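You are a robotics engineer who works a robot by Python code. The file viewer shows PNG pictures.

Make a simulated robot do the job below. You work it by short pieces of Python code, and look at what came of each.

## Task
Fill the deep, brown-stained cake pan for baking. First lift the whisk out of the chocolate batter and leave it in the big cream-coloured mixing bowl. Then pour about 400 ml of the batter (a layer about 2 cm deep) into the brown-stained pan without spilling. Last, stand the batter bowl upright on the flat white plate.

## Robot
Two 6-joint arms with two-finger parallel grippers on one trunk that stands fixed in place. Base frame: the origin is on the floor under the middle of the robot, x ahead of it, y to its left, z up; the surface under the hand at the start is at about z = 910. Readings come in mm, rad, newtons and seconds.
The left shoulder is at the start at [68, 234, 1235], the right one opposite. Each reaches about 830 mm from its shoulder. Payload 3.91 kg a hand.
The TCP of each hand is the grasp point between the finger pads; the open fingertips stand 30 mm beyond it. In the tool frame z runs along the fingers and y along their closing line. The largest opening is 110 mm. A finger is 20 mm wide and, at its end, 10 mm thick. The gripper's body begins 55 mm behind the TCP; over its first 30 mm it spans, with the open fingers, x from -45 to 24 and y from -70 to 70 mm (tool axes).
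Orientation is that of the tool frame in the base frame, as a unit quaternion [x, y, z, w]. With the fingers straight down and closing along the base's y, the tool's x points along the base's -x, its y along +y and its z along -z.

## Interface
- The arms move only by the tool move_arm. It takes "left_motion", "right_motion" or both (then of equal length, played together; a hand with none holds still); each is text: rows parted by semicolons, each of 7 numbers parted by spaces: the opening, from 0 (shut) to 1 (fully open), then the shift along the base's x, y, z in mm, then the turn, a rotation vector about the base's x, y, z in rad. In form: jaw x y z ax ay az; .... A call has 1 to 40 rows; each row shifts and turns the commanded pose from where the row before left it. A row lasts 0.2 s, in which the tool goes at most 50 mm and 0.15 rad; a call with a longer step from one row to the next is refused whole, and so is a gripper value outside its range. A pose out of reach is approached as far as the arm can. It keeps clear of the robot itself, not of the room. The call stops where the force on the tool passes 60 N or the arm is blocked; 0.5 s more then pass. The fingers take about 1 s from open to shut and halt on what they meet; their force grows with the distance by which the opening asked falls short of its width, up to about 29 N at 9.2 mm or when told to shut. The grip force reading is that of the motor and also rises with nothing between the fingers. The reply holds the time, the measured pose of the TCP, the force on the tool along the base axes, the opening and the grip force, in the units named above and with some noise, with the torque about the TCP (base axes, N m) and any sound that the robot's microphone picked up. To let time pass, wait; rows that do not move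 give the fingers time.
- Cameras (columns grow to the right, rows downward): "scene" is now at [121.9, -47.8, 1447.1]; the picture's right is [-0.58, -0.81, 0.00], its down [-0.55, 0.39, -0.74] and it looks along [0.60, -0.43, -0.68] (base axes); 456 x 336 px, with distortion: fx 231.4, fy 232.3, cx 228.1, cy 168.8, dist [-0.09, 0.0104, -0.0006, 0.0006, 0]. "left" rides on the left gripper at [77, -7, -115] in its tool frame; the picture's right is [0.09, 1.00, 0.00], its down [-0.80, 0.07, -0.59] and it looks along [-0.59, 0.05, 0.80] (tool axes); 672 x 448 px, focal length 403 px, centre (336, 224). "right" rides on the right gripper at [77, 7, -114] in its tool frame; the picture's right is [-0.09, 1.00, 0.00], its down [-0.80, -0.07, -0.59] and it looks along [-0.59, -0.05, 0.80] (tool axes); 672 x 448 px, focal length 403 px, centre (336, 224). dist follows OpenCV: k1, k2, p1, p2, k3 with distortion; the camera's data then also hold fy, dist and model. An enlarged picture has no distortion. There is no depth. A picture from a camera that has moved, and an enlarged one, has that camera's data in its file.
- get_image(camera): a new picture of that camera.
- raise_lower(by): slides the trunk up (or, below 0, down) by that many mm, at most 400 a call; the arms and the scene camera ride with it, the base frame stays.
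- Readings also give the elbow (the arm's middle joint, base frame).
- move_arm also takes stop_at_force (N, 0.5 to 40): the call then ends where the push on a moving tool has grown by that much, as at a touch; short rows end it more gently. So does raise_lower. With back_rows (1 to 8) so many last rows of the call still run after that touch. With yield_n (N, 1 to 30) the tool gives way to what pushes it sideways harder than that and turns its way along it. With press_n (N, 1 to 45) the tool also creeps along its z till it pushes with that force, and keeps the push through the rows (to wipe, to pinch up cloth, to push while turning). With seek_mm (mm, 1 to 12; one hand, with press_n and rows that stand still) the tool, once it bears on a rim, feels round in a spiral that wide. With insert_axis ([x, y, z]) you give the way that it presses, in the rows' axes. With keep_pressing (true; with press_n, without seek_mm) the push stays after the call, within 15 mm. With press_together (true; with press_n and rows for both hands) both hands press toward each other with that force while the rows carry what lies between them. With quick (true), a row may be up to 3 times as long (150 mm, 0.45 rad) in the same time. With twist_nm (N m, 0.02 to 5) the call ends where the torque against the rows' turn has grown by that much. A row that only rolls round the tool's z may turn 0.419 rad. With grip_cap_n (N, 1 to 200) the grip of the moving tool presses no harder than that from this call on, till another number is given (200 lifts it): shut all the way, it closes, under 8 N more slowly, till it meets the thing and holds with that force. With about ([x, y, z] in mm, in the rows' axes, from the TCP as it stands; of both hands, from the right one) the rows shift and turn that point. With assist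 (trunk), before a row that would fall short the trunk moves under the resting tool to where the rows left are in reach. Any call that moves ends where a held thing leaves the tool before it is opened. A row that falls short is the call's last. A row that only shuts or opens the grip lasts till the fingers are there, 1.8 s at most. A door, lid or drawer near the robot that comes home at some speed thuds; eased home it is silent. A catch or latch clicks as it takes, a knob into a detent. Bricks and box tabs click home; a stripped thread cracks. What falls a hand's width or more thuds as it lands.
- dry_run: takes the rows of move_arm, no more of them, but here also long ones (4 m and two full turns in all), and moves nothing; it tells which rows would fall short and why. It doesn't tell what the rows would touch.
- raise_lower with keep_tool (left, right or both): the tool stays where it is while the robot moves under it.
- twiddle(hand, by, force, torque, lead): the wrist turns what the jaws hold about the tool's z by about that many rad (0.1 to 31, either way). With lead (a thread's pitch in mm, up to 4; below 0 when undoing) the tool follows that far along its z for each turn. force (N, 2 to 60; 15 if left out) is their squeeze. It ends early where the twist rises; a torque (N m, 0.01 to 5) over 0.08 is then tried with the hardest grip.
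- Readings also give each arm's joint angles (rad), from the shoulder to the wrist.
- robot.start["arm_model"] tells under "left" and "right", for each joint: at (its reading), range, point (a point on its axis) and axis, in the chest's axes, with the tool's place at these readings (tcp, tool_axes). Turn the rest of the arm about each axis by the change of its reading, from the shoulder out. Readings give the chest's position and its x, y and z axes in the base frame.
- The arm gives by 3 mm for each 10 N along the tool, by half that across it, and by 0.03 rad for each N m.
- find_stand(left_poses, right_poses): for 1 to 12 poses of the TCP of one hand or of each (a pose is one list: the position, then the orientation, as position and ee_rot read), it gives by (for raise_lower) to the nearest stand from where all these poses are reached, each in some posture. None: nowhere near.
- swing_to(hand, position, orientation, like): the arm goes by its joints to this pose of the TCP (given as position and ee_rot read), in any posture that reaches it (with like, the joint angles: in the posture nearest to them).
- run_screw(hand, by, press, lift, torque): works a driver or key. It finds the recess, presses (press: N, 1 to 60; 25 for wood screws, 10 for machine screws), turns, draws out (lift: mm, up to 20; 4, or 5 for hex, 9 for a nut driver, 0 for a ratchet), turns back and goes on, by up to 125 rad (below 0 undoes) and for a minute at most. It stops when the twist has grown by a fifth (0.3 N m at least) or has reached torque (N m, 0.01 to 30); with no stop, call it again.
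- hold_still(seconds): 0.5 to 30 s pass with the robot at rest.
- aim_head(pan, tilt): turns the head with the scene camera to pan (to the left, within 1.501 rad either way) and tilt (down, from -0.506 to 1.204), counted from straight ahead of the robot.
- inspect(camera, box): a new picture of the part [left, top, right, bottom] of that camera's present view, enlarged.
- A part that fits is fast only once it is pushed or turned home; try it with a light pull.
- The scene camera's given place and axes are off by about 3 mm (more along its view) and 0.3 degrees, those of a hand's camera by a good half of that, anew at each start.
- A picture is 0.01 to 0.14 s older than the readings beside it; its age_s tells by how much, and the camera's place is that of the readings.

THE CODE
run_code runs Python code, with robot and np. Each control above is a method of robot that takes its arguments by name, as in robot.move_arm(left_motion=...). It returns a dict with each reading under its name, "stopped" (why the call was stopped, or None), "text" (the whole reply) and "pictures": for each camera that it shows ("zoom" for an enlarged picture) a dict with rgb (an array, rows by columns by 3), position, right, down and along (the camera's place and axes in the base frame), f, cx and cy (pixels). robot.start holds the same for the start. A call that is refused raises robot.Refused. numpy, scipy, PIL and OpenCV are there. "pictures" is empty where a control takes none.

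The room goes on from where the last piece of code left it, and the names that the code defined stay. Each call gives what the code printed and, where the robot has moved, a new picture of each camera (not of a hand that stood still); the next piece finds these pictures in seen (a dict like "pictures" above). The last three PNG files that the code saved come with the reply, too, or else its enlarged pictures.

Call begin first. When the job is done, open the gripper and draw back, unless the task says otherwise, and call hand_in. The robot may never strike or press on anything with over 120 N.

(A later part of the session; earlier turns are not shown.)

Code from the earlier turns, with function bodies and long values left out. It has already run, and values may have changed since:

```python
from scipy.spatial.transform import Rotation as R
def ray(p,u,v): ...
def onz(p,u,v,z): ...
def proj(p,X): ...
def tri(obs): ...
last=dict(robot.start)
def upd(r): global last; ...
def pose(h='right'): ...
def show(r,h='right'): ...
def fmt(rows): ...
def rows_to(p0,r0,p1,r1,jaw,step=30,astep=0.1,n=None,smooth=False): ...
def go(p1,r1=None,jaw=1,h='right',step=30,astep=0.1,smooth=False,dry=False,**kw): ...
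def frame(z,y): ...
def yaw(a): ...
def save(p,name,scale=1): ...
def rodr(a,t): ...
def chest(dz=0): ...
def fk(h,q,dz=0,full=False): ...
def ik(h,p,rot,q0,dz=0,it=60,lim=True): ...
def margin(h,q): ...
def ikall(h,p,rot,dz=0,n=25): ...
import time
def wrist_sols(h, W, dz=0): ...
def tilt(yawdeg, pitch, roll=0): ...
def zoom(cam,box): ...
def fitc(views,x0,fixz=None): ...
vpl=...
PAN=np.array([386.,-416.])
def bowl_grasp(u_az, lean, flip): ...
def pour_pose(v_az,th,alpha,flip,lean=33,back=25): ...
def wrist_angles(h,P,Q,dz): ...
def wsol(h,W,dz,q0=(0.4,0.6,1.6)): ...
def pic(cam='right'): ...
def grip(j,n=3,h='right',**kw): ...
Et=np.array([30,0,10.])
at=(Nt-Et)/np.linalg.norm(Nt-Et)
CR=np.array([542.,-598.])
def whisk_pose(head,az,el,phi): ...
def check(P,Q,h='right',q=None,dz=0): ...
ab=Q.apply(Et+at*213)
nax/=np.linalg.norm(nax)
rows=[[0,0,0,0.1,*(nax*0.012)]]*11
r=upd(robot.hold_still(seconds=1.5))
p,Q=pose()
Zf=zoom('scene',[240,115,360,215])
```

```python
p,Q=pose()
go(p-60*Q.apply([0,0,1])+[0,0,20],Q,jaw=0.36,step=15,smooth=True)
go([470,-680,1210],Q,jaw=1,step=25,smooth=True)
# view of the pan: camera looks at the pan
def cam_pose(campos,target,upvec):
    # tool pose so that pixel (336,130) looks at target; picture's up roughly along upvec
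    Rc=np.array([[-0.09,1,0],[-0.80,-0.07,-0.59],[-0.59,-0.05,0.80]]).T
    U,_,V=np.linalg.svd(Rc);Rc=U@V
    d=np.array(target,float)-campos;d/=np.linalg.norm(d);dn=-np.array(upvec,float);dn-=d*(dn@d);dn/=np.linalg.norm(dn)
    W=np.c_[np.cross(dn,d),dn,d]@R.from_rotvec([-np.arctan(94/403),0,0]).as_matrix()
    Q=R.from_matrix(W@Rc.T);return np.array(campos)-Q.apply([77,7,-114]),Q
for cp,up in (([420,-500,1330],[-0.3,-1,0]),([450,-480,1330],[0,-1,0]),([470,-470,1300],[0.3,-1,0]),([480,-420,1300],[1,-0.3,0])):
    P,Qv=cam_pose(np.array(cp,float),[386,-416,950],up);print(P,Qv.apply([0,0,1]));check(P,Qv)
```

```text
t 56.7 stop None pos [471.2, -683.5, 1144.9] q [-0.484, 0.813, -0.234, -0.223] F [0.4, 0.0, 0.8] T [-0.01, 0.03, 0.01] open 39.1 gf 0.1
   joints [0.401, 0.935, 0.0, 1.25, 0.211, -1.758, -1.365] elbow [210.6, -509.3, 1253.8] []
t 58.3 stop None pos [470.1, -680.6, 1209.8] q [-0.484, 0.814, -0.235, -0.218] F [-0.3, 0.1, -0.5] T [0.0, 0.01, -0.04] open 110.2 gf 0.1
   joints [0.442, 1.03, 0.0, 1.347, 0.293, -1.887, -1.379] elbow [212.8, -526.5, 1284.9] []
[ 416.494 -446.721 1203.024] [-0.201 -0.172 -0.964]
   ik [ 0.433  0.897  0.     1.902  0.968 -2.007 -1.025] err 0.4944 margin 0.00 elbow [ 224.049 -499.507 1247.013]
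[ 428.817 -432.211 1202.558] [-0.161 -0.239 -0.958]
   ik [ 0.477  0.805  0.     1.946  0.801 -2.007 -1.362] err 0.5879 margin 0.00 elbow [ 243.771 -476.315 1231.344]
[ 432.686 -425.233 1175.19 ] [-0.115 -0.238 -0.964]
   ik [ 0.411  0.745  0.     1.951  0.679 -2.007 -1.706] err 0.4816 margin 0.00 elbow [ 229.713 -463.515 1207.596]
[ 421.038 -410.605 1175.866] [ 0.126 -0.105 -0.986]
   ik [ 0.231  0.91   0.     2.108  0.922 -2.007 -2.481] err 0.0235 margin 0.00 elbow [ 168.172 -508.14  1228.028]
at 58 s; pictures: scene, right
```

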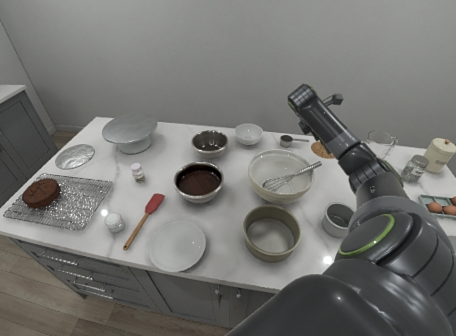

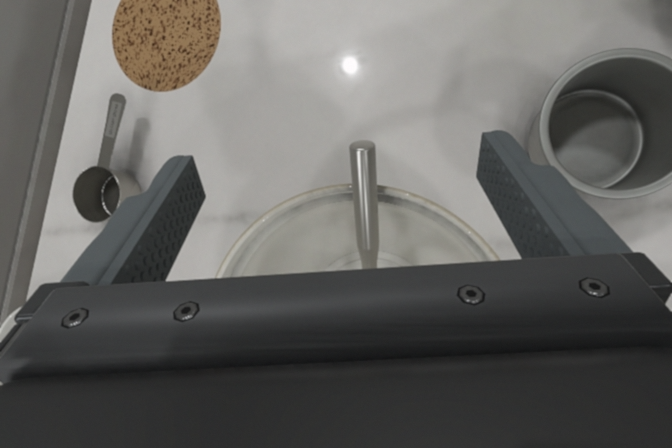

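```python
def look_pose(P,heading,pitch):
    z=yaw(heading).apply([np.cos(np.radians(pitch)),0,-np.sin(np.radians(pitch))])
    y=np.cross(z,[0,0,1.]);return np.array(P,float),frame(z,y)
PL,QL=look_pose([560,70,1150],-72,0);print(QL.apply([1,0,0]))
sol=ikall('left',PL,QL,n=25);print(sol)
q0=np.array(last['left_joint angles'])
for like in sol:
    print(like)
    for s in np.linspace(0,1,7):
        Pp,O,pts,_=fk('left',q0+(like-q0)*s,full=True);print('  ',Pp,pts[2],pts[4])
print(ikall('left',PL+[0,0,-100],QL,n=25))
```

```text
[-0.  0.  1.]
[array([ 0.319,  0.113,  0.   ,  1.478,  1.607, -1.196,  1.803]), array([ 0.319,  0.113,  0.   ,  1.478, -1.534,  1.196, -1.339])]
[ 0.319  0.113  0.     1.478  1.607 -1.196  1.803]
   [ 467.529  640.13  1476.392] [ 239.908  461.086 1641.396] [ 467.54   640.136 1666.395]
   [ 472.394  716.041 1433.918] [ 144.095  542.134 1585.306] [ 344.856  751.811 1570.137]
   [ 461.426  790.488 1367.626] [  76.88   582.39  1476.081] [ 277.038  783.512 1412.946]
   [ 455.326  803.027 1214.439] [  57.406  572.859 1341.318] [ 282.636  731.544 1248.639]
   [ 505.507  655.393 1036.578] [  86.984  511.481 1216.052] [ 348.045  607.309 1131.421]
   [577.383 358.182 996.483] [ 148.912  404.84  1131.841] [ 435.782  435.837 1096.584]
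   [ 559.992   69.994 1150.004] [ 214.317  268.298 1107.25 ] [ 501.3    250.704 1150.022]
[ 0.319  0.113  0.     1.478 -1.534  1.196 -1.339]
   [ 467.529  640.13  1476.392] [ 239.908  461.086 1641.396] [ 467.54   640.136 1666.395]
   [ 363.197  717.161 1384.229] [ 144.091  542.139 1585.299] [ 344.85   751.819 1570.142]
   [ 314.787  708.997 1242.304] [  76.871  582.392 1476.065] [ 277.018  783.533 1412.947]
   [ 337.338  618.185 1106.33 ] [  57.393  572.851 1341.294] [ 282.599  731.578 1248.622]
   [ 413.393  461.219 1029.038] [  86.965  511.459 1216.024] [ 348.001  607.347 1131.369]
   [ 502.911  266.46  1042.706] [ 148.887  404.802 1131.815] [ 435.747  435.861 1096.496]
   [ 559.983   69.99  1150.005] [ 214.285  268.248 1107.232] [ 501.288  250.699 1149.913]
[array([ 0.326,  0.089,  0.   ,  1.124, -1.425,  1.221, -1.71 ]), array([ 0.326,  0.089,  0.   ,  1.124,  1.717, -1.221,  1.432])]
at 58 s; pictures: none, as the robot has not moved
```

```python
r=upd(robot.aim_head(pan=0.9,tilt=0.74));save(pic('scene'),'a.png',2)
r=upd(robot.aim_head(pan=-0.62,tilt=0.9))
```

```text
at 62 s; pictures: scene, a.png
```

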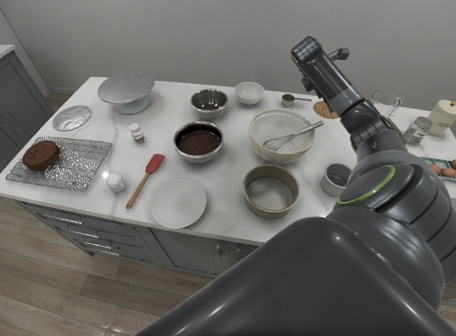

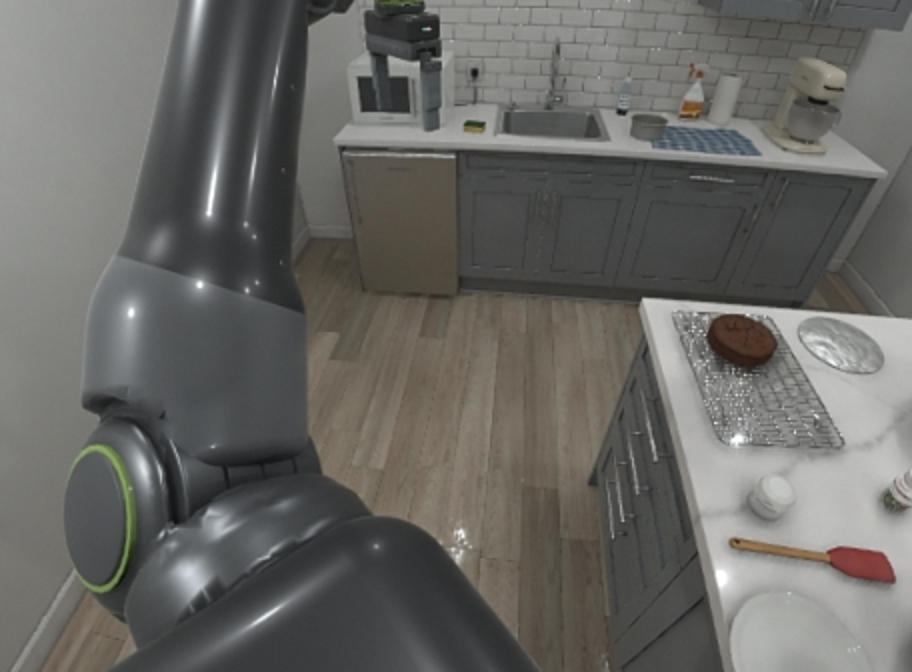

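```python
r=upd(robot.aim_head(pan=0.9,tilt=0.74));Sl=pic('scene')
r=upd(robot.aim_head(pan=-0.62,tilt=0.8))
A=onz(Sl,20,330,0);B=onz(Sl,152,122,0);print(A,B)
d=(B-A)[:2]/np.linalg.norm((B-A)[:2]);nrm=np.array([d[1],-d[0]])
for X in ([57,573],[277,783],[315,710]): print((np.array(X)-A[:2])@nrm)
if min((np.array(X)-A[:2])@nrm for X in ([57,573],[277,783]))>250:
    r=upd(robot.swing_to(hand='left',position=PL.tolist(),orientation=QL.as_quat().tolist(),like=sol[1].tolist()));show(r,'left')
```

```text
[-787.168 1114.639    0.   ] [ 997.333 2882.987    0.   ]
978.930660850442
984.6192485644758
1063.2198115451274
Traceback (most recent call last):
  File "code29", line 8, in <module>
    r=upd(robot.swing_to(hand='left',position=PL.tolist(),orientation=QL.as_quat().tolist(),like=sol[1].tolist()));show(r,'left')
          ~~~~~~~~~~~~~~^^^^^^^^^^^^^^^^^^^^^^^^^^^^^^^^^^^^^^^^^^^^^^^^^^^^^^^^^^^^^^^^^^^^^^^^^^^^^^^^^^^^^^^^^
Refused: it found no way there; nothing moved
at 66 s; pictures: scene
```

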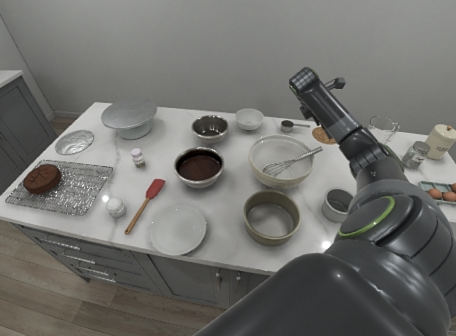

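```python
def swing_q(h,q):
    P,O=fk(h,q);r=upd(robot.swing_to(hand=h,position=P.tolist(),orientation=R.from_matrix(O).as_quat().tolist(),like=list(map(float,q))));show(r,h);return r
q0=np.array(last['left_joint angles']);like=sol[1]
for s in (0.4,0.7,1.0):
    try: swing_q('left',q0+(like-q0)*s)
    except robot.Refused as e: print(s,e);break
```

```text
t 68.8 stop None pos [316.5, 682.5, 1183.7] q [0.618, 0.736, -0.11, 0.254] F [-0.3, 0.1, -1.0] T [-0.02, -0.01, 0.01] open 110.2 gf 0.1
   joints [-0.344, 1.546, 0.0, 1.021, -0.843, 1.431, 0.96] elbow [60.1, 582.3, 1423.3] []
t 71.6 stop None pos [431.0, 423.3, 1024.3] q [0.852, 0.149, 0.119, 0.488] F [-0.2, 0.2, -1.1] T [0.02, 0.03, 0.03] open 110.2 gf 0.1
   joints [-0.021, 0.836, 0.0, 1.26, -1.187, 1.311, -0.185] elbow [95.5, 495.8, 1194.3] []
1.0 it found no way there; nothing moved
at 72 s; pictures: scene, left
```

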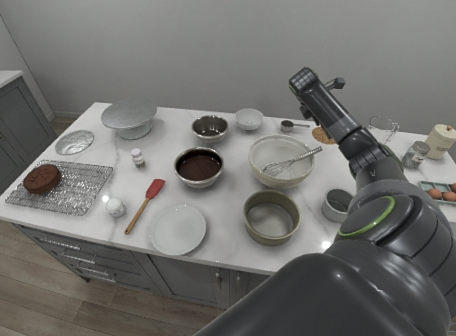

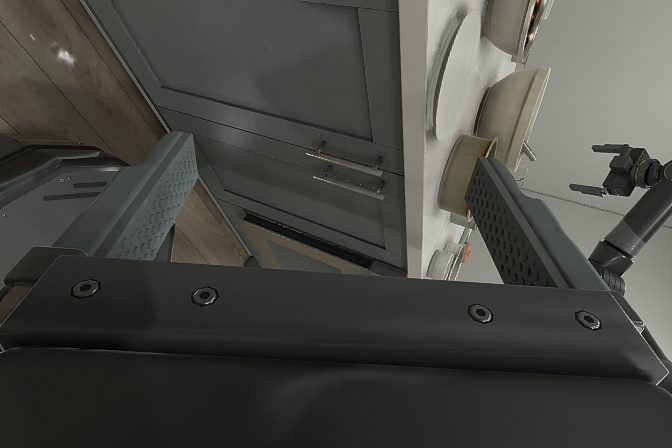

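```python
go(PL,QL,h='left',dry=True)
for P,hd in (([560,130,1100],-72),([580,180,1080],-72),([600,200,1060],-75)):
    P,Qx=look_pose(P,hd,0);print(P);check(P,Qx,'left');go(P,Qx,h='left',dry=True)
```

```text
every row is in reach
[ 560.  130. 1100.]
   ik [ 0.309  0.23   0.     1.281 -1.345  1.246 -1.553] err 0.0000 margin 0.63 elbow [ 210.974  309.059 1114.556]
every row is in reach
[ 580.  180. 1080.]
   ik [ 0.385  0.317  0.     1.052 -1.225  1.324 -1.694] err 0.0000 margin 0.68 elbow [ 236.654  335.799 1133.442]
every row is in reach
[ 600.  200. 1060.]
   ik [ 0.529  0.339  0.     0.723 -1.197  1.462 -1.862] err 0.0000 margin 0.55 elbow [ 282.23   336.571 1160.719]
every row is in reach
at 72 s; pictures: scene
```

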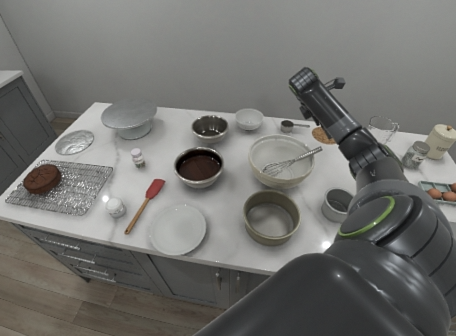

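```python
P,Qx=look_pose([480,170,1010],-68,-15);check(P,Qx,'left');go(P,Qx,h='left',dry=True)
go(P,Qx,h='left',smooth=True,step=40,astep=0.14)
L1=pic('left');uv=proj(L1,[[725,-330,955],[386,-416,950]]);print(uv,L1['position'])
La=zoom('left',[uv[0,0]-84,uv[0,1]-56,uv[0,0]+84,uv[0,1]+56]);save(La,'a.png',1.5)
Lb=zoom('left',[uv[1,0]-84,uv[1,1]-56,uv[1,0]+84,uv[1,1]+56]);save(Lb,'b.png',1.5)
```

```text
ik [ 0.156  0.222  0.     0.978 -0.967  1.43  -2.061] err 0.0000 margin 0.58 elbow [ 157.039  310.128 1098.524]
every row is in reach
t 75.8 stop None pos [479.5, 171.6, 1009.6] q [0.503, -0.34, 0.658, 0.446] F [0.5, 0.5, 0.2] T [-0.01, -0.01, 0.04] open 110.2 gf 0.0
   joints [0.148, 0.227, 0.0, 0.99, -0.96, 1.436, -2.058] elbow [151.1, 313.0, 1099.4] []
[[301.631 128.738]
 [514.321 153.635]] [ 439.1  296.2 1055.4]
at 76 s; pictures: scene, left, a.png, b.png
```

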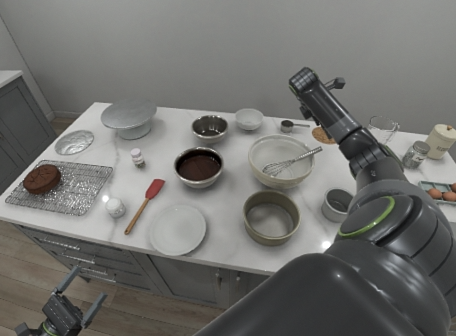

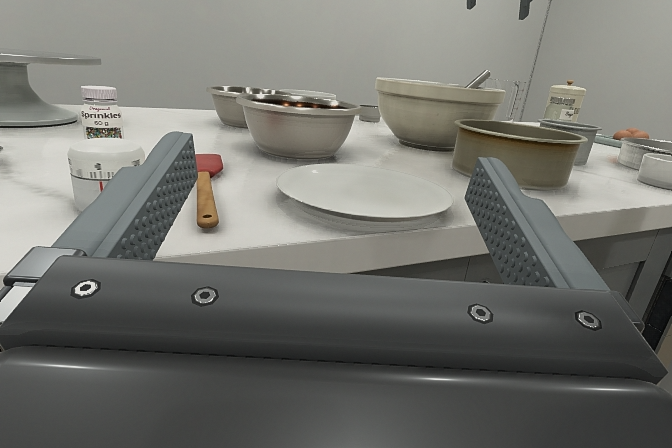

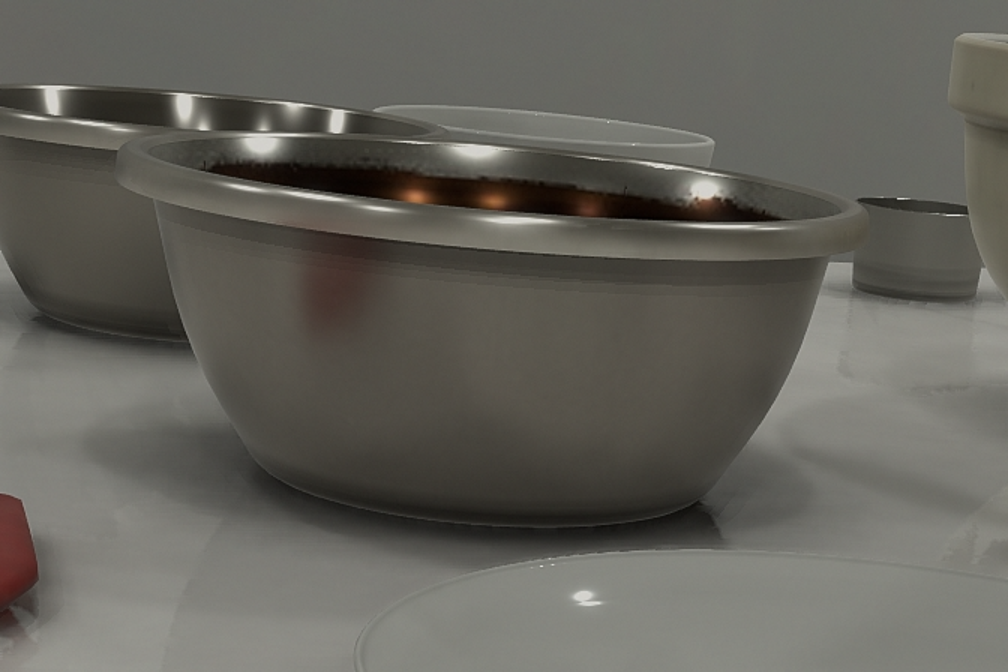

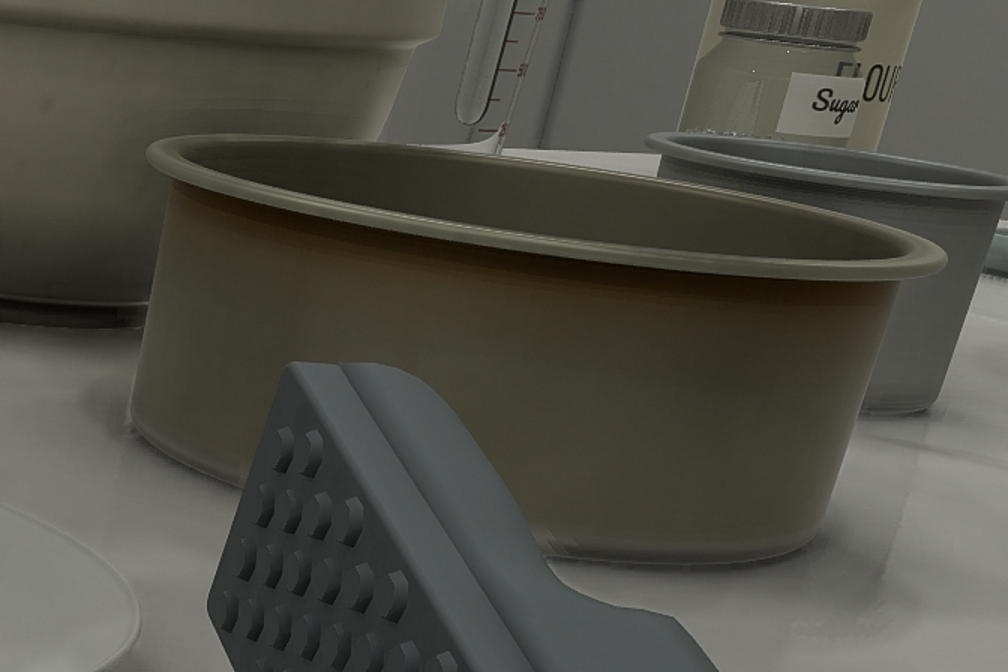

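```python
def sil(p,s,pts,c):
    out=[]
    for u,v in pts:
        d=ray(p,u/s,v/s);o=p['position'];t=((np.array(c)-o[:2])@d[:2])/(d[:2]@d[:2]);X=o+t*d
        out.append((np.linalg.norm(X[:2]-c),X[2]))
    return np.array(out)
BB=np.array([725.,-329.5])
print(sil(La,1.5,[(135,138),(119,152),(116,178),(154,200),(160,240),(171,285),(187,340),(215,398),(250,455),(270,475)],BB))
print(sil(La,1.5,[(850,200),(868,215),(866,243),(830,260),(820,295),(803,342),(778,395),(745,447),(705,497)],BB))
print(sil(Lb,1.5,[(160,140),(146,152),(150,166),(174,180),(160,255),(145,330),(131,410),(133,425)],PAN))
print(sil(Lb,1.5,[(935,245),(948,260),(940,272),(899,282),(875,360),(850,440),(822,525)],PAN))
print('bowl base',fitc([(La,1.5,[(270,475),(320,497),(400,515),(520,527),(620,522),(680,510),(703,498)])],[725,-330,910,60],fixz=910),fitc([(La,1.5,[(270,475),(320,497),(400,515),(520,527),(620,522),(680,510),(703,498)])],[725,-330,910,60],fixz=915))
print('plate',fitc(vpl+[(L1,1,[(277,183),(300,167),(340,164),(400,171),(440,186),(452,203),(430,215),(385,218),(330,211),(290,196)])],[550,-138,930,98]))
```

```text
[[ 100.76  1002.183]
 [ 104.847  998.437]
 [ 105.642  991.835]
 [  95.895  986.725]
 [  94.328  976.49 ]
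 [  91.427  964.858]
 [  87.14   950.414]
 [  79.534  934.963]
 [  69.843  919.503]
 [  64.265  914.065]]
[[  91.192 1001.099]
 [  96.458  997.7  ]
 [  96.704  990.346]
 [  87.402  984.86 ]
 [  85.614  975.29 ]
 [  82.197  962.164]
 [  76.658  946.946]
 [  68.746  931.498]
 [  58.66   916.157]]
[[ 98.694 991.342]
 [101.762 987.81 ]
 [100.029 984.223]
 [ 93.058 981.181]
 [ 92.961 960.7  ]
 [ 93.129 939.726]
 [ 92.771 916.892]
 [ 91.451 912.705]]
[[ 91.077 989.779]
 [ 94.729 986.738]
 [ 93.839 983.638]
 [ 85.898 979.756]
 [ 85.815 960.118]
 [ 85.645 939.468]
 [ 85.144 916.882]]
bowl base (array([ 742.39 , -357.465,  910.   ,   64.222]), 0.927908279158103) (array([ 731.961, -334.987,  915.   ,   62.014]), 0.8959994662572102)
plate (array([ 553.193, -137.148,  932.352,   99.866]), 3.1074435231787216)
at 76 s; pictures: none, as the robot has not moved
```

```python
# bowl frame: origin at the rim's centre (top), z up.  rim top z=999 when standing
PROF=np.array([[0,-86],[60,-86],[64,-82],[74,-67],[82,-51],[86.8,-36.5],[90,-24],[91.6,-13],[101,-12],[101,-3],[97,0]])
_pp=np.array([PROF[i]+(PROF[i+1]-PROF[i])*s for i in range(len(PROF)-1) for s in np.linspace(0,1,8 if i==0 else 3,endpoint=False)])
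_a=np.radians(np.arange(0,360,6))
BPTS=np.array([[r*np.cos(a),r*np.sin(a),z] for r,z in _pp for a in _a])
PAN=np.array([388.,-416.])
def clear(c,Rb):
    X=c+Rb.apply(BPTS)
    dp=np.hypot(np.hypot(*(X[:,:2]-PAN).T)-93,np.maximum(X[:,2]-986,0)).min()-5
    rc=np.hypot(*(X[:,:2]-CR).T);dc=np.hypot(rc-125,np.maximum(X[:,2]-1032,0)).min()-5
    return dp,dc
def bowl_grasp(u_az,flip,skew=0,lean=27):
    u=np.array([np.cos(np.radians(u_az)),np.sin(np.radians(u_az)),0]);l=np.radians(lean)
    z=-np.sin(l)*u-np.cos(l)*np.array([0,0,1.]);Q=frame(z,u*flip);n=Q.apply([0,flip,0])
    tip=84.4*u+np.array([0,0,-43.])-6*n
    Q=R.from_rotvec(n*np.radians(skew))*Q
    return tip-30*Q.apply([0,0,1]),Q
def bowl_pose(v_az,th,back=25,gap=12):
    Rb=yaw(v_az)*R.from_rotvec([0,np.radians(th),0]);v=yaw(v_az).apply([1,0,0])
    for lipz in range(1010,1200,4):
        c=np.r_[PAN-back*v[:2],lipz]-Rb.apply([99,0,0])
        if min(clear(c,Rb))>gap: break
    return c,Rb,lipz
t=time.time()
for v_az in (90,105,150,165,180,190,200,210,225):
    bp=[bowl_pose(v_az,th) for th in (15,26,40,56)]
    print('v',v_az,'lipz',[b[2] for b in bp])
    for skew in (-25,0,25):
        line=[]
        for alpha in (120,135,150,165,180,195):
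            ws=[]
            for c,Rb,_ in bp:
                gp,gr=bowl_grasp(alpha,1,skew);P=c+Rb.apply(gp);z=(Rb*gr).apply([0,0,1])
                s=wsol('right',P-190*z,15)
                ws.append('  - ' if s is None else '%.2f'%np.arccos(s[1]@z))
            line.append(' '.join(ws))
        print('   %3d'%skew,' | '.join(line))
print(time.time()-t,last['chest position'])
```

```text
v 90 lipz [1118, 1102, 1082, 1058]
   -25 0.98   -    -    -  | 1.46 1.25   -  1.49 | 1.81 1.72 1.71 1.96 | 2.03 2.01 2.07 2.28 | 2.15 2.18 2.27 2.43 | 2.18 2.25 2.35 2.45
     0   -    -    -  1.46 |   -    -    -  1.31 | 0.76   -    -  1.35 | 1.27 1.11 1.08 1.66 | 1.61 1.55 1.62 1.95 | 1.84 1.83 1.93 2.17
    25   -  0.97 1.24 1.30 |   -    -  1.05 1.33 |   -    -    -  1.23 |   -    -    -    -  | 0.72   -    -    -  | 1.18 1.00 0.87 1.31
v 105 lipz [1118, 1106, 1090, 1066]
   -25 1.49 1.24   -    -  | 1.80 1.65 1.48 1.51 | 2.00 1.94 1.88 1.97 | 2.09 2.10 2.13 2.24 | 2.12 2.18 2.26 2.36 | 2.11 2.20 2.29 2.35
     0   -    -    -  1.02 | 0.92   -    -    -  | 1.31 1.09   -  1.09 | 1.61 1.48 1.37 1.54 | 1.81 1.75 1.73 1.88 | 1.94 1.93 1.97 2.10
    25   -  0.68 0.90 1.04 |   -    -    -  1.01 | 0.35   -    -    -  | 0.82 0.42   -    -  | 1.21 0.97 0.56   -  | 1.52 1.37 1.21 1.27
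v 150 lipz [1118, 1106, 1090, 1066]
   -25 2.00 1.91 1.67 1.26 | 2.00 2.00 1.87 1.60 | 1.98 2.06 2.01 1.87 | 1.99 2.08 2.09 2.03 | 2.01 2.09 2.11 2.08 | 2.03 2.07 2.08 2.02
     0 1.56 1.31 0.90 0.40 | 1.74 1.54 1.20 0.69 | 1.85 1.72 1.46 1.05 | 1.91 1.85 1.68 1.39 | 1.95 1.94 1.85 1.68 | 2.00 2.01 1.97 1.87
    25 0.90 0.63 0.27 0.11 | 1.21 0.94 0.55 0.12 | 1.47 1.24 0.85 0.32 | 1.67 1.49 1.16 0.64 | 1.81 1.69 1.43 1.01 | 1.88 1.84 1.67 1.37
v 165 lipz [1118, 1106, 1086, 1058]
   -25 2.01 1.98 1.77 1.37 | 2.00 2.04 1.91 1.61 | 2.01 2.07 2.01 1.82 | 2.03 2.09 2.07 1.96 | 2.05 2.09 2.08 1.99 | 2.05 2.06 2.02 1.91
     0 1.72 1.51 1.15 0.63 | 1.84 1.68 1.37 0.86 | 1.91 1.81 1.57 1.13 | 1.96 1.91 1.74 1.39 | 2.00 1.99 1.87 1.63 | 2.05 2.05 1.97 1.81
    25 1.19 0.95 0.65 0.43 | 1.45 1.23 0.90 0.53 | 1.66 1.47 1.14 0.69 | 1.80 1.66 1.38 0.90 | 1.88 1.81 1.59 1.16 | 1.95 1.93 1.77 1.44
v 180 lipz [1114, 1094, 1074, 1046]
   -25 2.03 2.01 1.84 1.46 | 2.04 2.05 1.94 1.63 | 2.06 2.08 2.01 1.78 | 2.08 2.09 2.05 1.89 | 2.08 2.07 2.03 1.90 | 2.05 2.01 1.95 1.79
     0 1.83 1.65 1.35 0.91 | 1.91 1.78 1.51 1.05 | 1.96 1.88 1.66 1.22 | 2.01 1.96 1.79 1.41 | 2.06 2.02 1.89 1.60 | 2.11 2.07 1.98 1.75
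    25 1.43 1.23 0.99 0.82 | 1.64 1.46 1.19 0.90 | 1.79 1.64 1.38 1.01 | 1.89 1.78 1.55 1.15 | 1.96 1.90 1.71 1.32 | 2.04 2.01 1.86 1.52
v 190 lipz [1094, 1074, 1050, 1026]
   -25 2.01 2.00 1.85 1.51 | 2.03 2.04 1.92 1.63 | 2.05 2.06 1.98 1.74 | 2.07 2.06 2.00 1.82 | 2.05 2.03 1.96 1.81 | 2.00 1.95 1.85 1.68
     0 1.86 1.71 1.45 1.08 | 1.92 1.81 1.57 1.17 | 1.97 1.90 1.69 1.29 | 2.02 1.97 1.79 1.43 | 2.07 2.03 1.88 1.57 | 2.11 2.07 1.95 1.69
    25 1.55 1.39 1.20 1.07 | 1.72 1.57 1.36 1.13 | 1.83 1.72 1.50 1.20 | 1.91 1.84 1.64 1.30 | 1.98 1.94 1.77 1.42 | 2.07 2.04 1.89 1.56
v 200 lipz [1078, 1066, 1042, 1022]
   -25 2.02 2.03 1.89 1.57 | 2.05 2.06 1.95 1.65 | 2.06 2.08 1.99 1.74 | 2.06 2.06 1.99 1.79 | 2.02 2.01 1.93 1.76 | 1.94 1.90 1.80 1.62
     0 1.89 1.78 1.55 1.24 | 1.94 1.87 1.65 1.30 | 1.99 1.94 1.75 1.37 | 2.04 2.01 1.83 1.47 | 2.09 2.06 1.91 1.58 | 2.12 2.10 1.96 1.67
    25 1.65 1.53 1.38 1.28 | 1.78 1.68 1.51 1.33 | 1.87 1.80 1.62 1.38 | 1.95 1.91 1.74 1.44 | 2.03 2.01 1.85 1.53 | 2.12 2.10 1.96 1.64
v 210 lipz [1078, 1066, 1042, 1022]
   -25 2.09 2.08 1.94 1.65 | 2.11 2.11 1.99 1.70 | 2.11 2.11 2.02 1.75 | 2.08 2.09 2.01 1.77 | 2.02 2.01 1.93 1.74 | 1.90 1.88 1.78 1.59
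     0 1.96 1.86 1.66 1.39 | 2.01 1.94 1.74 1.42 | 2.07 2.01 1.82 1.47 | 2.12 2.07 1.90 1.53 | 2.16 2.12 1.96 1.60 | 2.17 2.14 2.00 1.66
    25 1.75 1.66 1.54 1.47 | 1.87 1.79 1.65 1.51 | 1.96 1.90 1.74 1.54 | 2.04 2.00 1.84 1.58 | 2.13 2.10 1.94 1.64 | 2.21 2.19 2.04 1.72
v 225 lipz [1078, 1066, 1042, 1022]
   -25 2.19 2.17 2.04 1.76 | 2.19 2.18 2.07 1.77 | 2.16 2.17 2.08 1.78 | 2.09 2.11 2.04 1.76 | 1.97 1.99 1.94 1.69 | 1.81 1.83 1.77 1.52
     0 2.07 1.99 1.82 1.61 | 2.13 2.06 1.88 1.61 | 2.18 2.13 1.94 1.62 | 2.23 2.18 2.00 1.63 | 2.25 2.22 2.05 1.65 | 2.23 2.22 2.07 1.66
    25 1.90 1.83 1.75 1.73 | 2.00 1.94 1.84 1.75 | 2.10 2.04 1.92 1.76 | 2.19 2.14 2.00 1.78 | 2.28 2.24 2.09 1.81 | 2.36 2.33 2.17 1.85
1.9241530895233154 [4.6, -1.6, 1430.9]
at 76 s; pictures: none, as the robot has not moved
```

```python
for v_az in (50,60,70,80,90):
  for back in (5,):
    bp=[bowl_pose(v_az,th,back) for th in (5,15,26,40,56)]
    print('v',v_az,'back',back,'lipz',[b[2] for b in bp])
    for skew in (-15,0,15):
        line=[]
        for alpha in (165,180,195,210):
            ws=[]
            for c,Rb,_ in bp:
                gp,gr=bowl_grasp(alpha,1,skew);P=c+Rb.apply(gp);z=(Rb*gr).apply([0,0,1])
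                s=wsol('right',P-190*z,15)
                ws.append('    -   ' if s is None else '%.2f/%.1f'%(np.arccos(s[1]@z),s[0][1]))
            line.append(' '.join(ws))
        print('   %3d'%skew,' | '.join(line))
```

```text
v 50 back 5 lipz [1086, 1074, 1062, 1046, 1022]
   -15 0.77/1.6     -        -    1.32/1.7 2.23/1.1 | 1.17/1.4 1.17/1.5 1.31/1.6 1.77/1.4 2.37/1.0 | 1.51/1.3 1.58/1.3 1.75/1.3 2.10/1.2 2.51/0.9 | 1.77/1.2 1.87/1.2 2.04/1.1 2.32/1.0 2.59/0.8
     0     -        -        -        -    2.25/1.1 | 0.53/1.7     -        -    1.31/1.7 2.25/1.1 | 0.96/1.5 0.95/1.6 1.12/1.6 1.69/1.4 2.33/1.0 | 1.31/1.3 1.39/1.4 1.59/1.4 1.98/1.2 2.42/0.9
    15     -        -        -    1.34/1.6 2.26/0.9 |     -        -        -        -    2.14/1.1 | 0.37/1.7     -        -        -    2.10/1.1 | 0.80/1.5 0.74/1.6 0.84/1.7 1.46/1.5 2.16/1.1
v 60 back 5 lipz [1086, 1074, 1062, 1046, 1022]
   -15 1.11/1.4 1.03/1.6 1.03/1.7 1.51/1.5 2.22/1.1 | 1.46/1.3 1.46/1.4 1.57/1.4 1.90/1.3 2.39/1.0 | 1.73/1.2 1.78/1.2 1.91/1.2 2.18/1.1 2.51/0.9 | 1.92/1.1 2.00/1.1 2.13/1.1 2.35/1.0 2.55/0.8
     0 0.49/1.7     -        -        -    2.14/1.1 | 0.91/1.5 0.80/1.7 0.74/1.9 1.44/1.5 2.20/1.1 | 1.26/1.3 1.27/1.4 1.40/1.4 1.79/1.3 2.31/1.0 | 1.55/1.2 1.60/1.3 1.75/1.2 2.05/1.1 2.40/0.9
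    15     -        -        -        -    2.06/1.0 | 0.32/1.7     -        -        -    1.99/1.1 | 0.74/1.5 0.58/1.7     -    1.18/1.6 2.03/1.1 | 1.11/1.3 1.08/1.4 1.18/1.5 1.57/1.4 2.13/1.0
v 70 back 5 lipz [1110, 1094, 1074, 1050, 1022]
   -15 1.37/1.4 1.30/1.5 1.33/1.5 1.64/1.4 2.20/1.1 | 1.68/1.3 1.68/1.3 1.75/1.3 1.99/1.2 2.37/1.0 | 1.90/1.1 1.94/1.2 2.03/1.1 2.22/1.0 2.47/0.8 | 2.05/1.0 2.10/1.0 2.19/1.0 2.35/0.9 2.49/0.7
     0 0.74/1.6     -        -    1.07/1.8 2.02/1.1 | 1.17/1.4 1.09/1.6 1.13/1.6 1.53/1.4 2.14/1.1 | 1.49/1.3 1.49/1.3 1.58/1.4 1.86/1.2 2.27/1.0 | 1.74/1.2 1.77/1.2 1.87/1.2 2.09/1.1 2.36/0.8
    15     -        -        -        -    1.85/1.1 | 0.57/1.6     -        -        -    1.84/1.2 | 1.00/1.4 0.89/1.6 0.88/1.7 1.29/1.5 1.95/1.1 | 1.35/1.3 1.32/1.4 1.38/1.4 1.65/1.3 2.10/1.0
v 80 back 5 lipz [1126, 1110, 1094, 1066, 1038]
   -15 1.63/1.3 1.56/1.4 1.55/1.4 1.73/1.4 2.17/1.1 | 1.88/1.2 1.86/1.2 1.90/1.2 2.06/1.2 2.36/0.9 | 2.03/1.1 2.05/1.1 2.12/1.1 2.26/1.0 2.45/0.8 | 2.12/1.0 2.17/1.0 2.24/1.0 2.35/0.9 2.45/0.7
     0 1.08/1.5 0.86/1.7     -    1.05/1.8 1.90/1.2 | 1.44/1.3 1.36/1.4 1.36/1.5 1.60/1.4 2.09/1.1 | 1.71/1.2 1.68/1.3 1.73/1.3 1.92/1.2 2.25/1.0 | 1.90/1.1 1.91/1.1 1.97/1.1 2.13/1.0 2.34/0.8
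    15     -        -        -        -    1.62/1.3 | 0.90/1.5 0.63/1.8     -        -    1.69/1.3 | 1.29/1.4 1.18/1.5 1.13/1.5 1.36/1.5 1.89/1.2 | 1.59/1.2 1.54/1.3 1.56/1.3 1.73/1.2 2.08/1.0
v 90 back 5 lipz [1130, 1114, 1098, 1078, 1050]
   -15 1.84/1.2 1.77/1.3 1.73/1.3 1.82/1.3 2.14/1.1 | 2.00/1.1 1.98/1.1 2.00/1.1 2.11/1.1 2.34/0.9 | 2.09/1.0 2.11/1.0 2.16/1.0 2.28/0.9 2.42/0.8 | 2.14/0.9 2.18/0.9 2.24/0.9 2.34/0.8 2.40/0.6
     0 1.38/1.4 1.24/1.5 1.11/1.6 1.20/1.6 1.78/1.3 | 1.66/1.2 1.59/1.3 1.55/1.4 1.67/1.3 2.03/1.1 | 1.86/1.1 1.83/1.2 1.84/1.2 1.96/1.1 2.21/0.9 | 1.99/1.0 1.99/1.0 2.03/1.0 2.15/1.0 2.31/0.8
    15 0.83/1.5 0.42/1.9     -        -    1.36/1.5 | 1.22/1.4 1.05/1.5 0.87/1.7 0.80/1.8 1.55/1.4 | 1.53/1.2 1.43/1.3 1.37/1.4 1.45/1.4 1.82/1.2 | 1.76/1.1 1.71/1.2 1.70/1.2 1.79/1.2 2.05/1.0
at 76 s; pictures: none, as the robot has not moved
```

```python
r=upd(robot.raise_lower(by=14));print(r['chest position'],r['trunk travel left (down, up)'])
PLATE=np.array([552.,-138.])
def tool_at(c,Rb,g): return c+Rb.apply(g[0]),Rb*g[1]
for flip in (1,-1):
    g=bowl_grasp(180,flip)
    way=[('pre',np.r_[BB,1080],yaw(25)),('pick',np.r_[BB,999],yaw(25)),('lift',np.r_[BB,1150],yaw(25)),('mid',np.r_[560,-420,1150],yaw(60))]
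    for v_az,th in ((85,0),(85,15),(85,26),(90,40),(100,56)):
        c,Rb,lz=bowl_pose(v_az,th,0);way.append(('pour%d lz%d'%(th,lz),c,Rb))
    way+=[('back',np.r_[400,-500,1150],yaw(90)),('plate up',np.r_[PLATE,1120],yaw(60)),('plate',np.r_[PLATE,1005],yaw(60))]
    q=np.array(last['right_joint angles'])
    print('flip',flip)
    for nm,c,Rb in way:
        P,Q=tool_at(c,Rb,g);print('%-14s'%nm,P,end='');q=check(P,Q,q=q)
```

```text
[5.1, -2.8, 1443.9] [-940.0, 0.0]
flip 1
pre            [ 641.009 -368.666 1066.454]   ik [ 0.52   0.493  0.     1.249  0.676 -1.365 -2.03 ] err 0.0000 margin 0.64 elbow [ 276.157 -389.254 1190.289]
pick           [ 641.009 -368.666  985.454]   ik [ 0.509  0.426  0.     1.012  0.657 -1.152 -2.165] err 0.0000 margin 0.83 elbow [ 275.455 -368.4   1178.543]
lift           [ 641.009 -368.666 1136.454]   ik [ 0.571  0.557  0.     1.382  0.723 -1.524 -1.934] err 0.0001 margin 0.48 elbow [ 288.139 -406.225 1210.62 ]
mid            [ 513.663 -500.258 1136.454]   ik [ 0.316  0.982  0.     1.333  1.376 -1.547 -2.707] err 0.0000 margin 0.29 elbow [ 186.831 -524.015 1268.131]
pour0 lz1138   [ 371.295 -606.944 1124.454]   ik [ 0.008  1.251  0.     1.176  1.72  -1.596 -3.002] err 0.4472 margin 0.00 elbow [ 103.217 -570.114 1333.024]
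pour15 lz1114  [ 371.558 -603.931 1150.525]   ik [-0.09   1.371  0.     1.443  1.593 -1.474 -3.002] err 0.2228 margin 0.00 elbow [  86.415 -581.34  1372.532]
pour26 lz1094  [ 372.468 -593.535 1165.849]   ik [-0.116  1.42   0.     1.625  1.432 -1.464 -3.002] err 0.0290 margin 0.00 elbow [  83.697 -584.413 1389.319]
pour40 lz1074  [ 388.    -571.538 1186.829]   ik [ 0.     1.331  0.     1.815  1.114 -1.68  -2.923] err 0.0000 margin 0.08 elbow [ 101.759 -577.975 1359.9  ]
pour56 lz1054  [ 408.562 -532.614 1205.33 ]   ik [ 0.136  1.092  0.     2.024  0.655 -1.987 -3.002] err 0.0559 margin 0.00 elbow [ 135.269 -547.285 1286.706]
back           [ 400.    -592.674 1136.454]   ik [ 0.148  1.192  0.     1.151  1.614 -1.711 -3.002] err 0.4638 margin 0.00 elbow [ 134.26  -561.827 1318.945]
plate up       [ 505.663 -218.258 1106.454]   ik [ 0.312  0.292  0.     1.869  0.712 -1.819 -2.283] err 0.0000 margin 0.19 elbow [ 213.302 -332.474 1131.452]
plate          [ 505.663 -218.258  991.454]   ik [ 0.206  0.205  0.     1.607  0.599 -1.535 -2.519] err 0.0000 margin 0.47 elbow [ 176.189 -305.748 1112.341]
flip -1
pre            [ 641.009 -368.666 1066.454]   ik [ 0.52   0.493  0.     1.25   0.676 -1.365  1.112] err 0.0001 margin 0.64 elbow [ 276.131 -389.248 1190.266]
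pick           [ 641.009 -368.666  985.454]   ik [ 0.509  0.426  0.     1.012  0.657 -1.152  0.977] err 0.0000 margin 0.83 elbow [ 275.434 -368.396 1178.527]
lift           [ 641.009 -368.666 1136.454]   ik [ 0.571  0.557  0.     1.382  0.723 -1.524  1.207] err 0.0001 margin 0.48 elbow [ 288.124 -406.221 1210.606]
mid            [ 513.663 -500.258 1136.454]   ik [ 0.316  0.982  0.     1.333  1.376 -1.547  0.434] err 0.0000 margin 0.46 elbow [ 186.803 -524.026 1268.133]
pour0 lz1138   [ 371.295 -606.944 1124.454]   ik [ 0.007  1.251  0.     1.176  1.72  -1.596 -0.308] err 0.0000 margin 0.41 elbow [ 103.206 -570.117 1333.029]
pour15 lz1114  [ 371.558 -603.931 1150.525]   ik [-0.09   1.371  0.     1.443  1.593 -1.474 -0.083] err 0.0000 margin 0.53 elbow [  86.397 -581.345 1372.556]
pour26 lz1094  [ 372.468 -593.535 1165.849]   ik [-0.117  1.421  0.     1.625  1.432 -1.464  0.111] err 0.0000 margin 0.54 elbow [  83.679 -584.419 1389.359]
pour40 lz1074  [ 388.    -571.538 1186.829]   ik [ 0.     1.331  0.     1.815  1.115 -1.68   0.219] err 0.0000 margin 0.33 elbow [ 101.735 -577.987 1359.945]
pour56 lz1054  [ 408.562 -532.614 1205.33 ]   ik [ 0.135  1.092  0.     2.024  0.655 -1.987  0.084] err 0.0000 margin 0.02 elbow [ 135.243 -547.307 1286.742]
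back           [ 400.    -592.674 1136.454]   ik [ 0.148  1.192  0.     1.151  1.614 -1.711 -0.324] err 0.0000 margin 0.30 elbow [ 134.253 -561.829 1318.948]
plate up       [ 505.663 -218.258 1106.454]   ik [ 0.312  0.292  0.     1.869  0.712 -1.819  0.858] err 0.0000 margin 0.19 elbow [ 213.281 -332.473 1131.443]
plate          [ 505.663 -218.258  991.454]   ik [ 0.206  0.205  0.     1.607  0.599 -1.535  0.622] err 0.0000 margin 0.47 elbow [ 176.165 -305.744 1112.334]
at 77 s; pictures: scene, right, left
```

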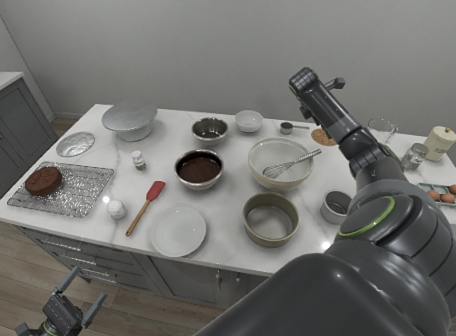

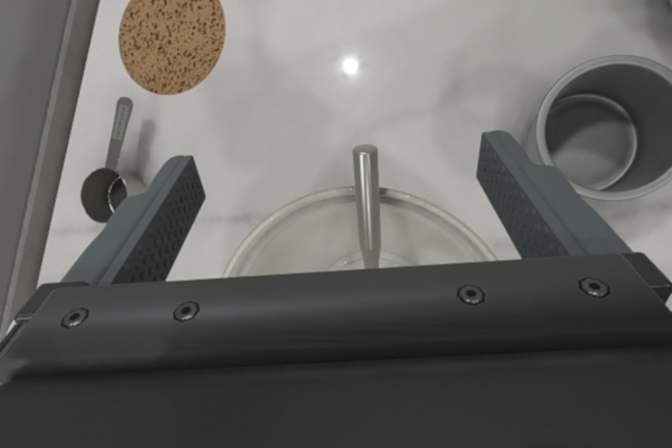

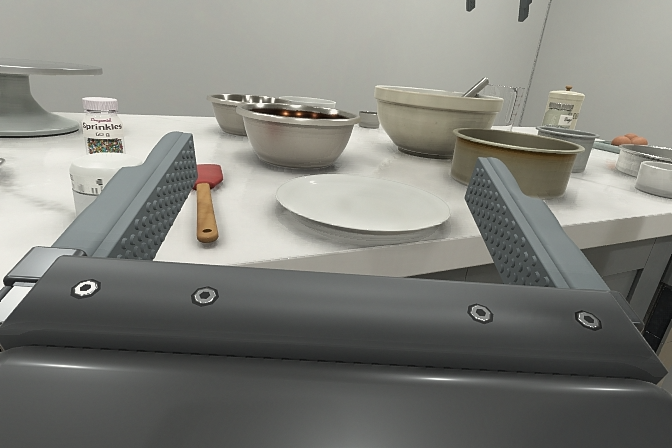

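```python
g0=bowl_grasp(180,-1)
reh={}
def vaz(th): return float(np.interp(th,[0,26,40,50,60],[85,85,92,99,108]))
for th in (15,26,40,50,58):
    c,Rb,lz=bowl_pose(vaz(th),th,0);P,Q=tool_at(c,Rb,g0)
    if th==15: P=P+[0,0,20]
    check(P,Q)
    r=go(P,Q,jaw=1,step=25,smooth=True)
    r=upd(robot.hold_still(seconds=4));print(th,lz,r['right_contact_force'],r['right_wrist_torque'])
    reh[th]=(pic(),r['right_contact_force'],r['right_wrist_torque'],pic('scene'))
save(reh[15][0],'a.png',1.5);save(reh[40][0],'b.png',1.5);save(reh[26][3],'c.png',2)
```

```text
ik [-0.106  1.431  0.     1.462  1.653 -1.465 -0.071] err 0.0000 margin 0.54 elbow [  85.682 -584.949 1392.971]
t 81.7 stop None pos [369.7, -603.2, 1173.6] q [0.04, 0.994, 0.105, 0.001] F [-0.4, -0.4, -0.4] T [-0.03, 0.0, -0.01] open 110.2 gf 0.1
   joints [-0.12, 1.447, 0.0, 1.468, 1.669, -1.459, -0.077] elbow [79.6, -584.2, 1398.1] []
15 1114 [-0.3, 0.1, 0.2] [0.0, -0.03, 0.01]
   ik [-0.108  1.411  0.     1.624  1.422 -1.473  0.112] err 0.0000 margin 0.53 elbow [  83.367 -584.861 1386.731]
t 87.0 stop None pos [374.0, -592.6, 1163.7] q [0.044, 0.999, 0.008, 0.001] F [-0.3, 0.4, -0.1] T [0.0, 0.02, 0.0] open 110.2 gf 0.0
   joints [-0.124, 1.422, 0.0, 1.627, 1.431, -1.454, 0.113] elbow [79.1, -581.9, 1391.8] []
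26 1094 [0.3, 0.0, 1.3] [0.02, 0.03, 0.0]
   ik [ 0.029  1.302  0.     1.802  1.088 -1.701  0.171] err 0.0000 margin 0.31 elbow [ 105.854 -576.079 1351.298]
t 92.2 stop None pos [392.3, -571.3, 1186.3] q [-0.017, 0.994, -0.112, 0.0] F [-0.3, -0.7, -0.3] T [0.02, -0.03, 0.03] open 110.2 gf 0.1
   joints [0.005, 1.332, 0.0, 1.808, 1.117, -1.672, 0.182] elbow [103.0, -576.6, 1362.6] []
40 1074 [0.8, -0.2, 0.0] [-0.02, 0.01, 0.01]
   ik [ 0.116  1.171  0.     1.934  0.82  -1.879  0.101] err 0.0000 margin 0.13 elbow [ 126.802 -560.016 1311.322]
t 97.5 stop None pos [409.6, -548.1, 1202.6] q [-0.075, 0.977, -0.2, 0.019] F [-0.2, 0.7, -0.5] T [0.01, -0.01, 0.01] open 110.2 gf 0.2
   joints [0.099, 1.201, 0.0, 1.944, 0.845, -1.855, 0.122] elbow [123.9, -561.0, 1319.6] []
50 1062 [1.1, -0.2, 0.7] [-0.01, -0.01, 0.01]
   ik [ 0.148  1.047  0.     2.042  0.576 -1.973 -0.034] err 0.0000 margin 0.03 elbow [ 139.425 -538.583 1273.711]
t 102.5 stop None pos [418.9, -523.4, 1205.7] q [-0.138, 0.954, -0.264, 0.038] F [-0.5, -0.5, -0.3] T [-0.03, -0.01, 0.0] open 110.2 gf 0.1
   joints [0.134, 1.061, 0.0, 2.053, 0.592, -1.963, -0.023] elbow [135.1, -539.9, 1281.7] []
58 1050 [0.0, -1.1, 0.1] [0.02, 0.01, -0.01]
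at 106 s; pictures: scene, right, a.png, b.png, c.png
```

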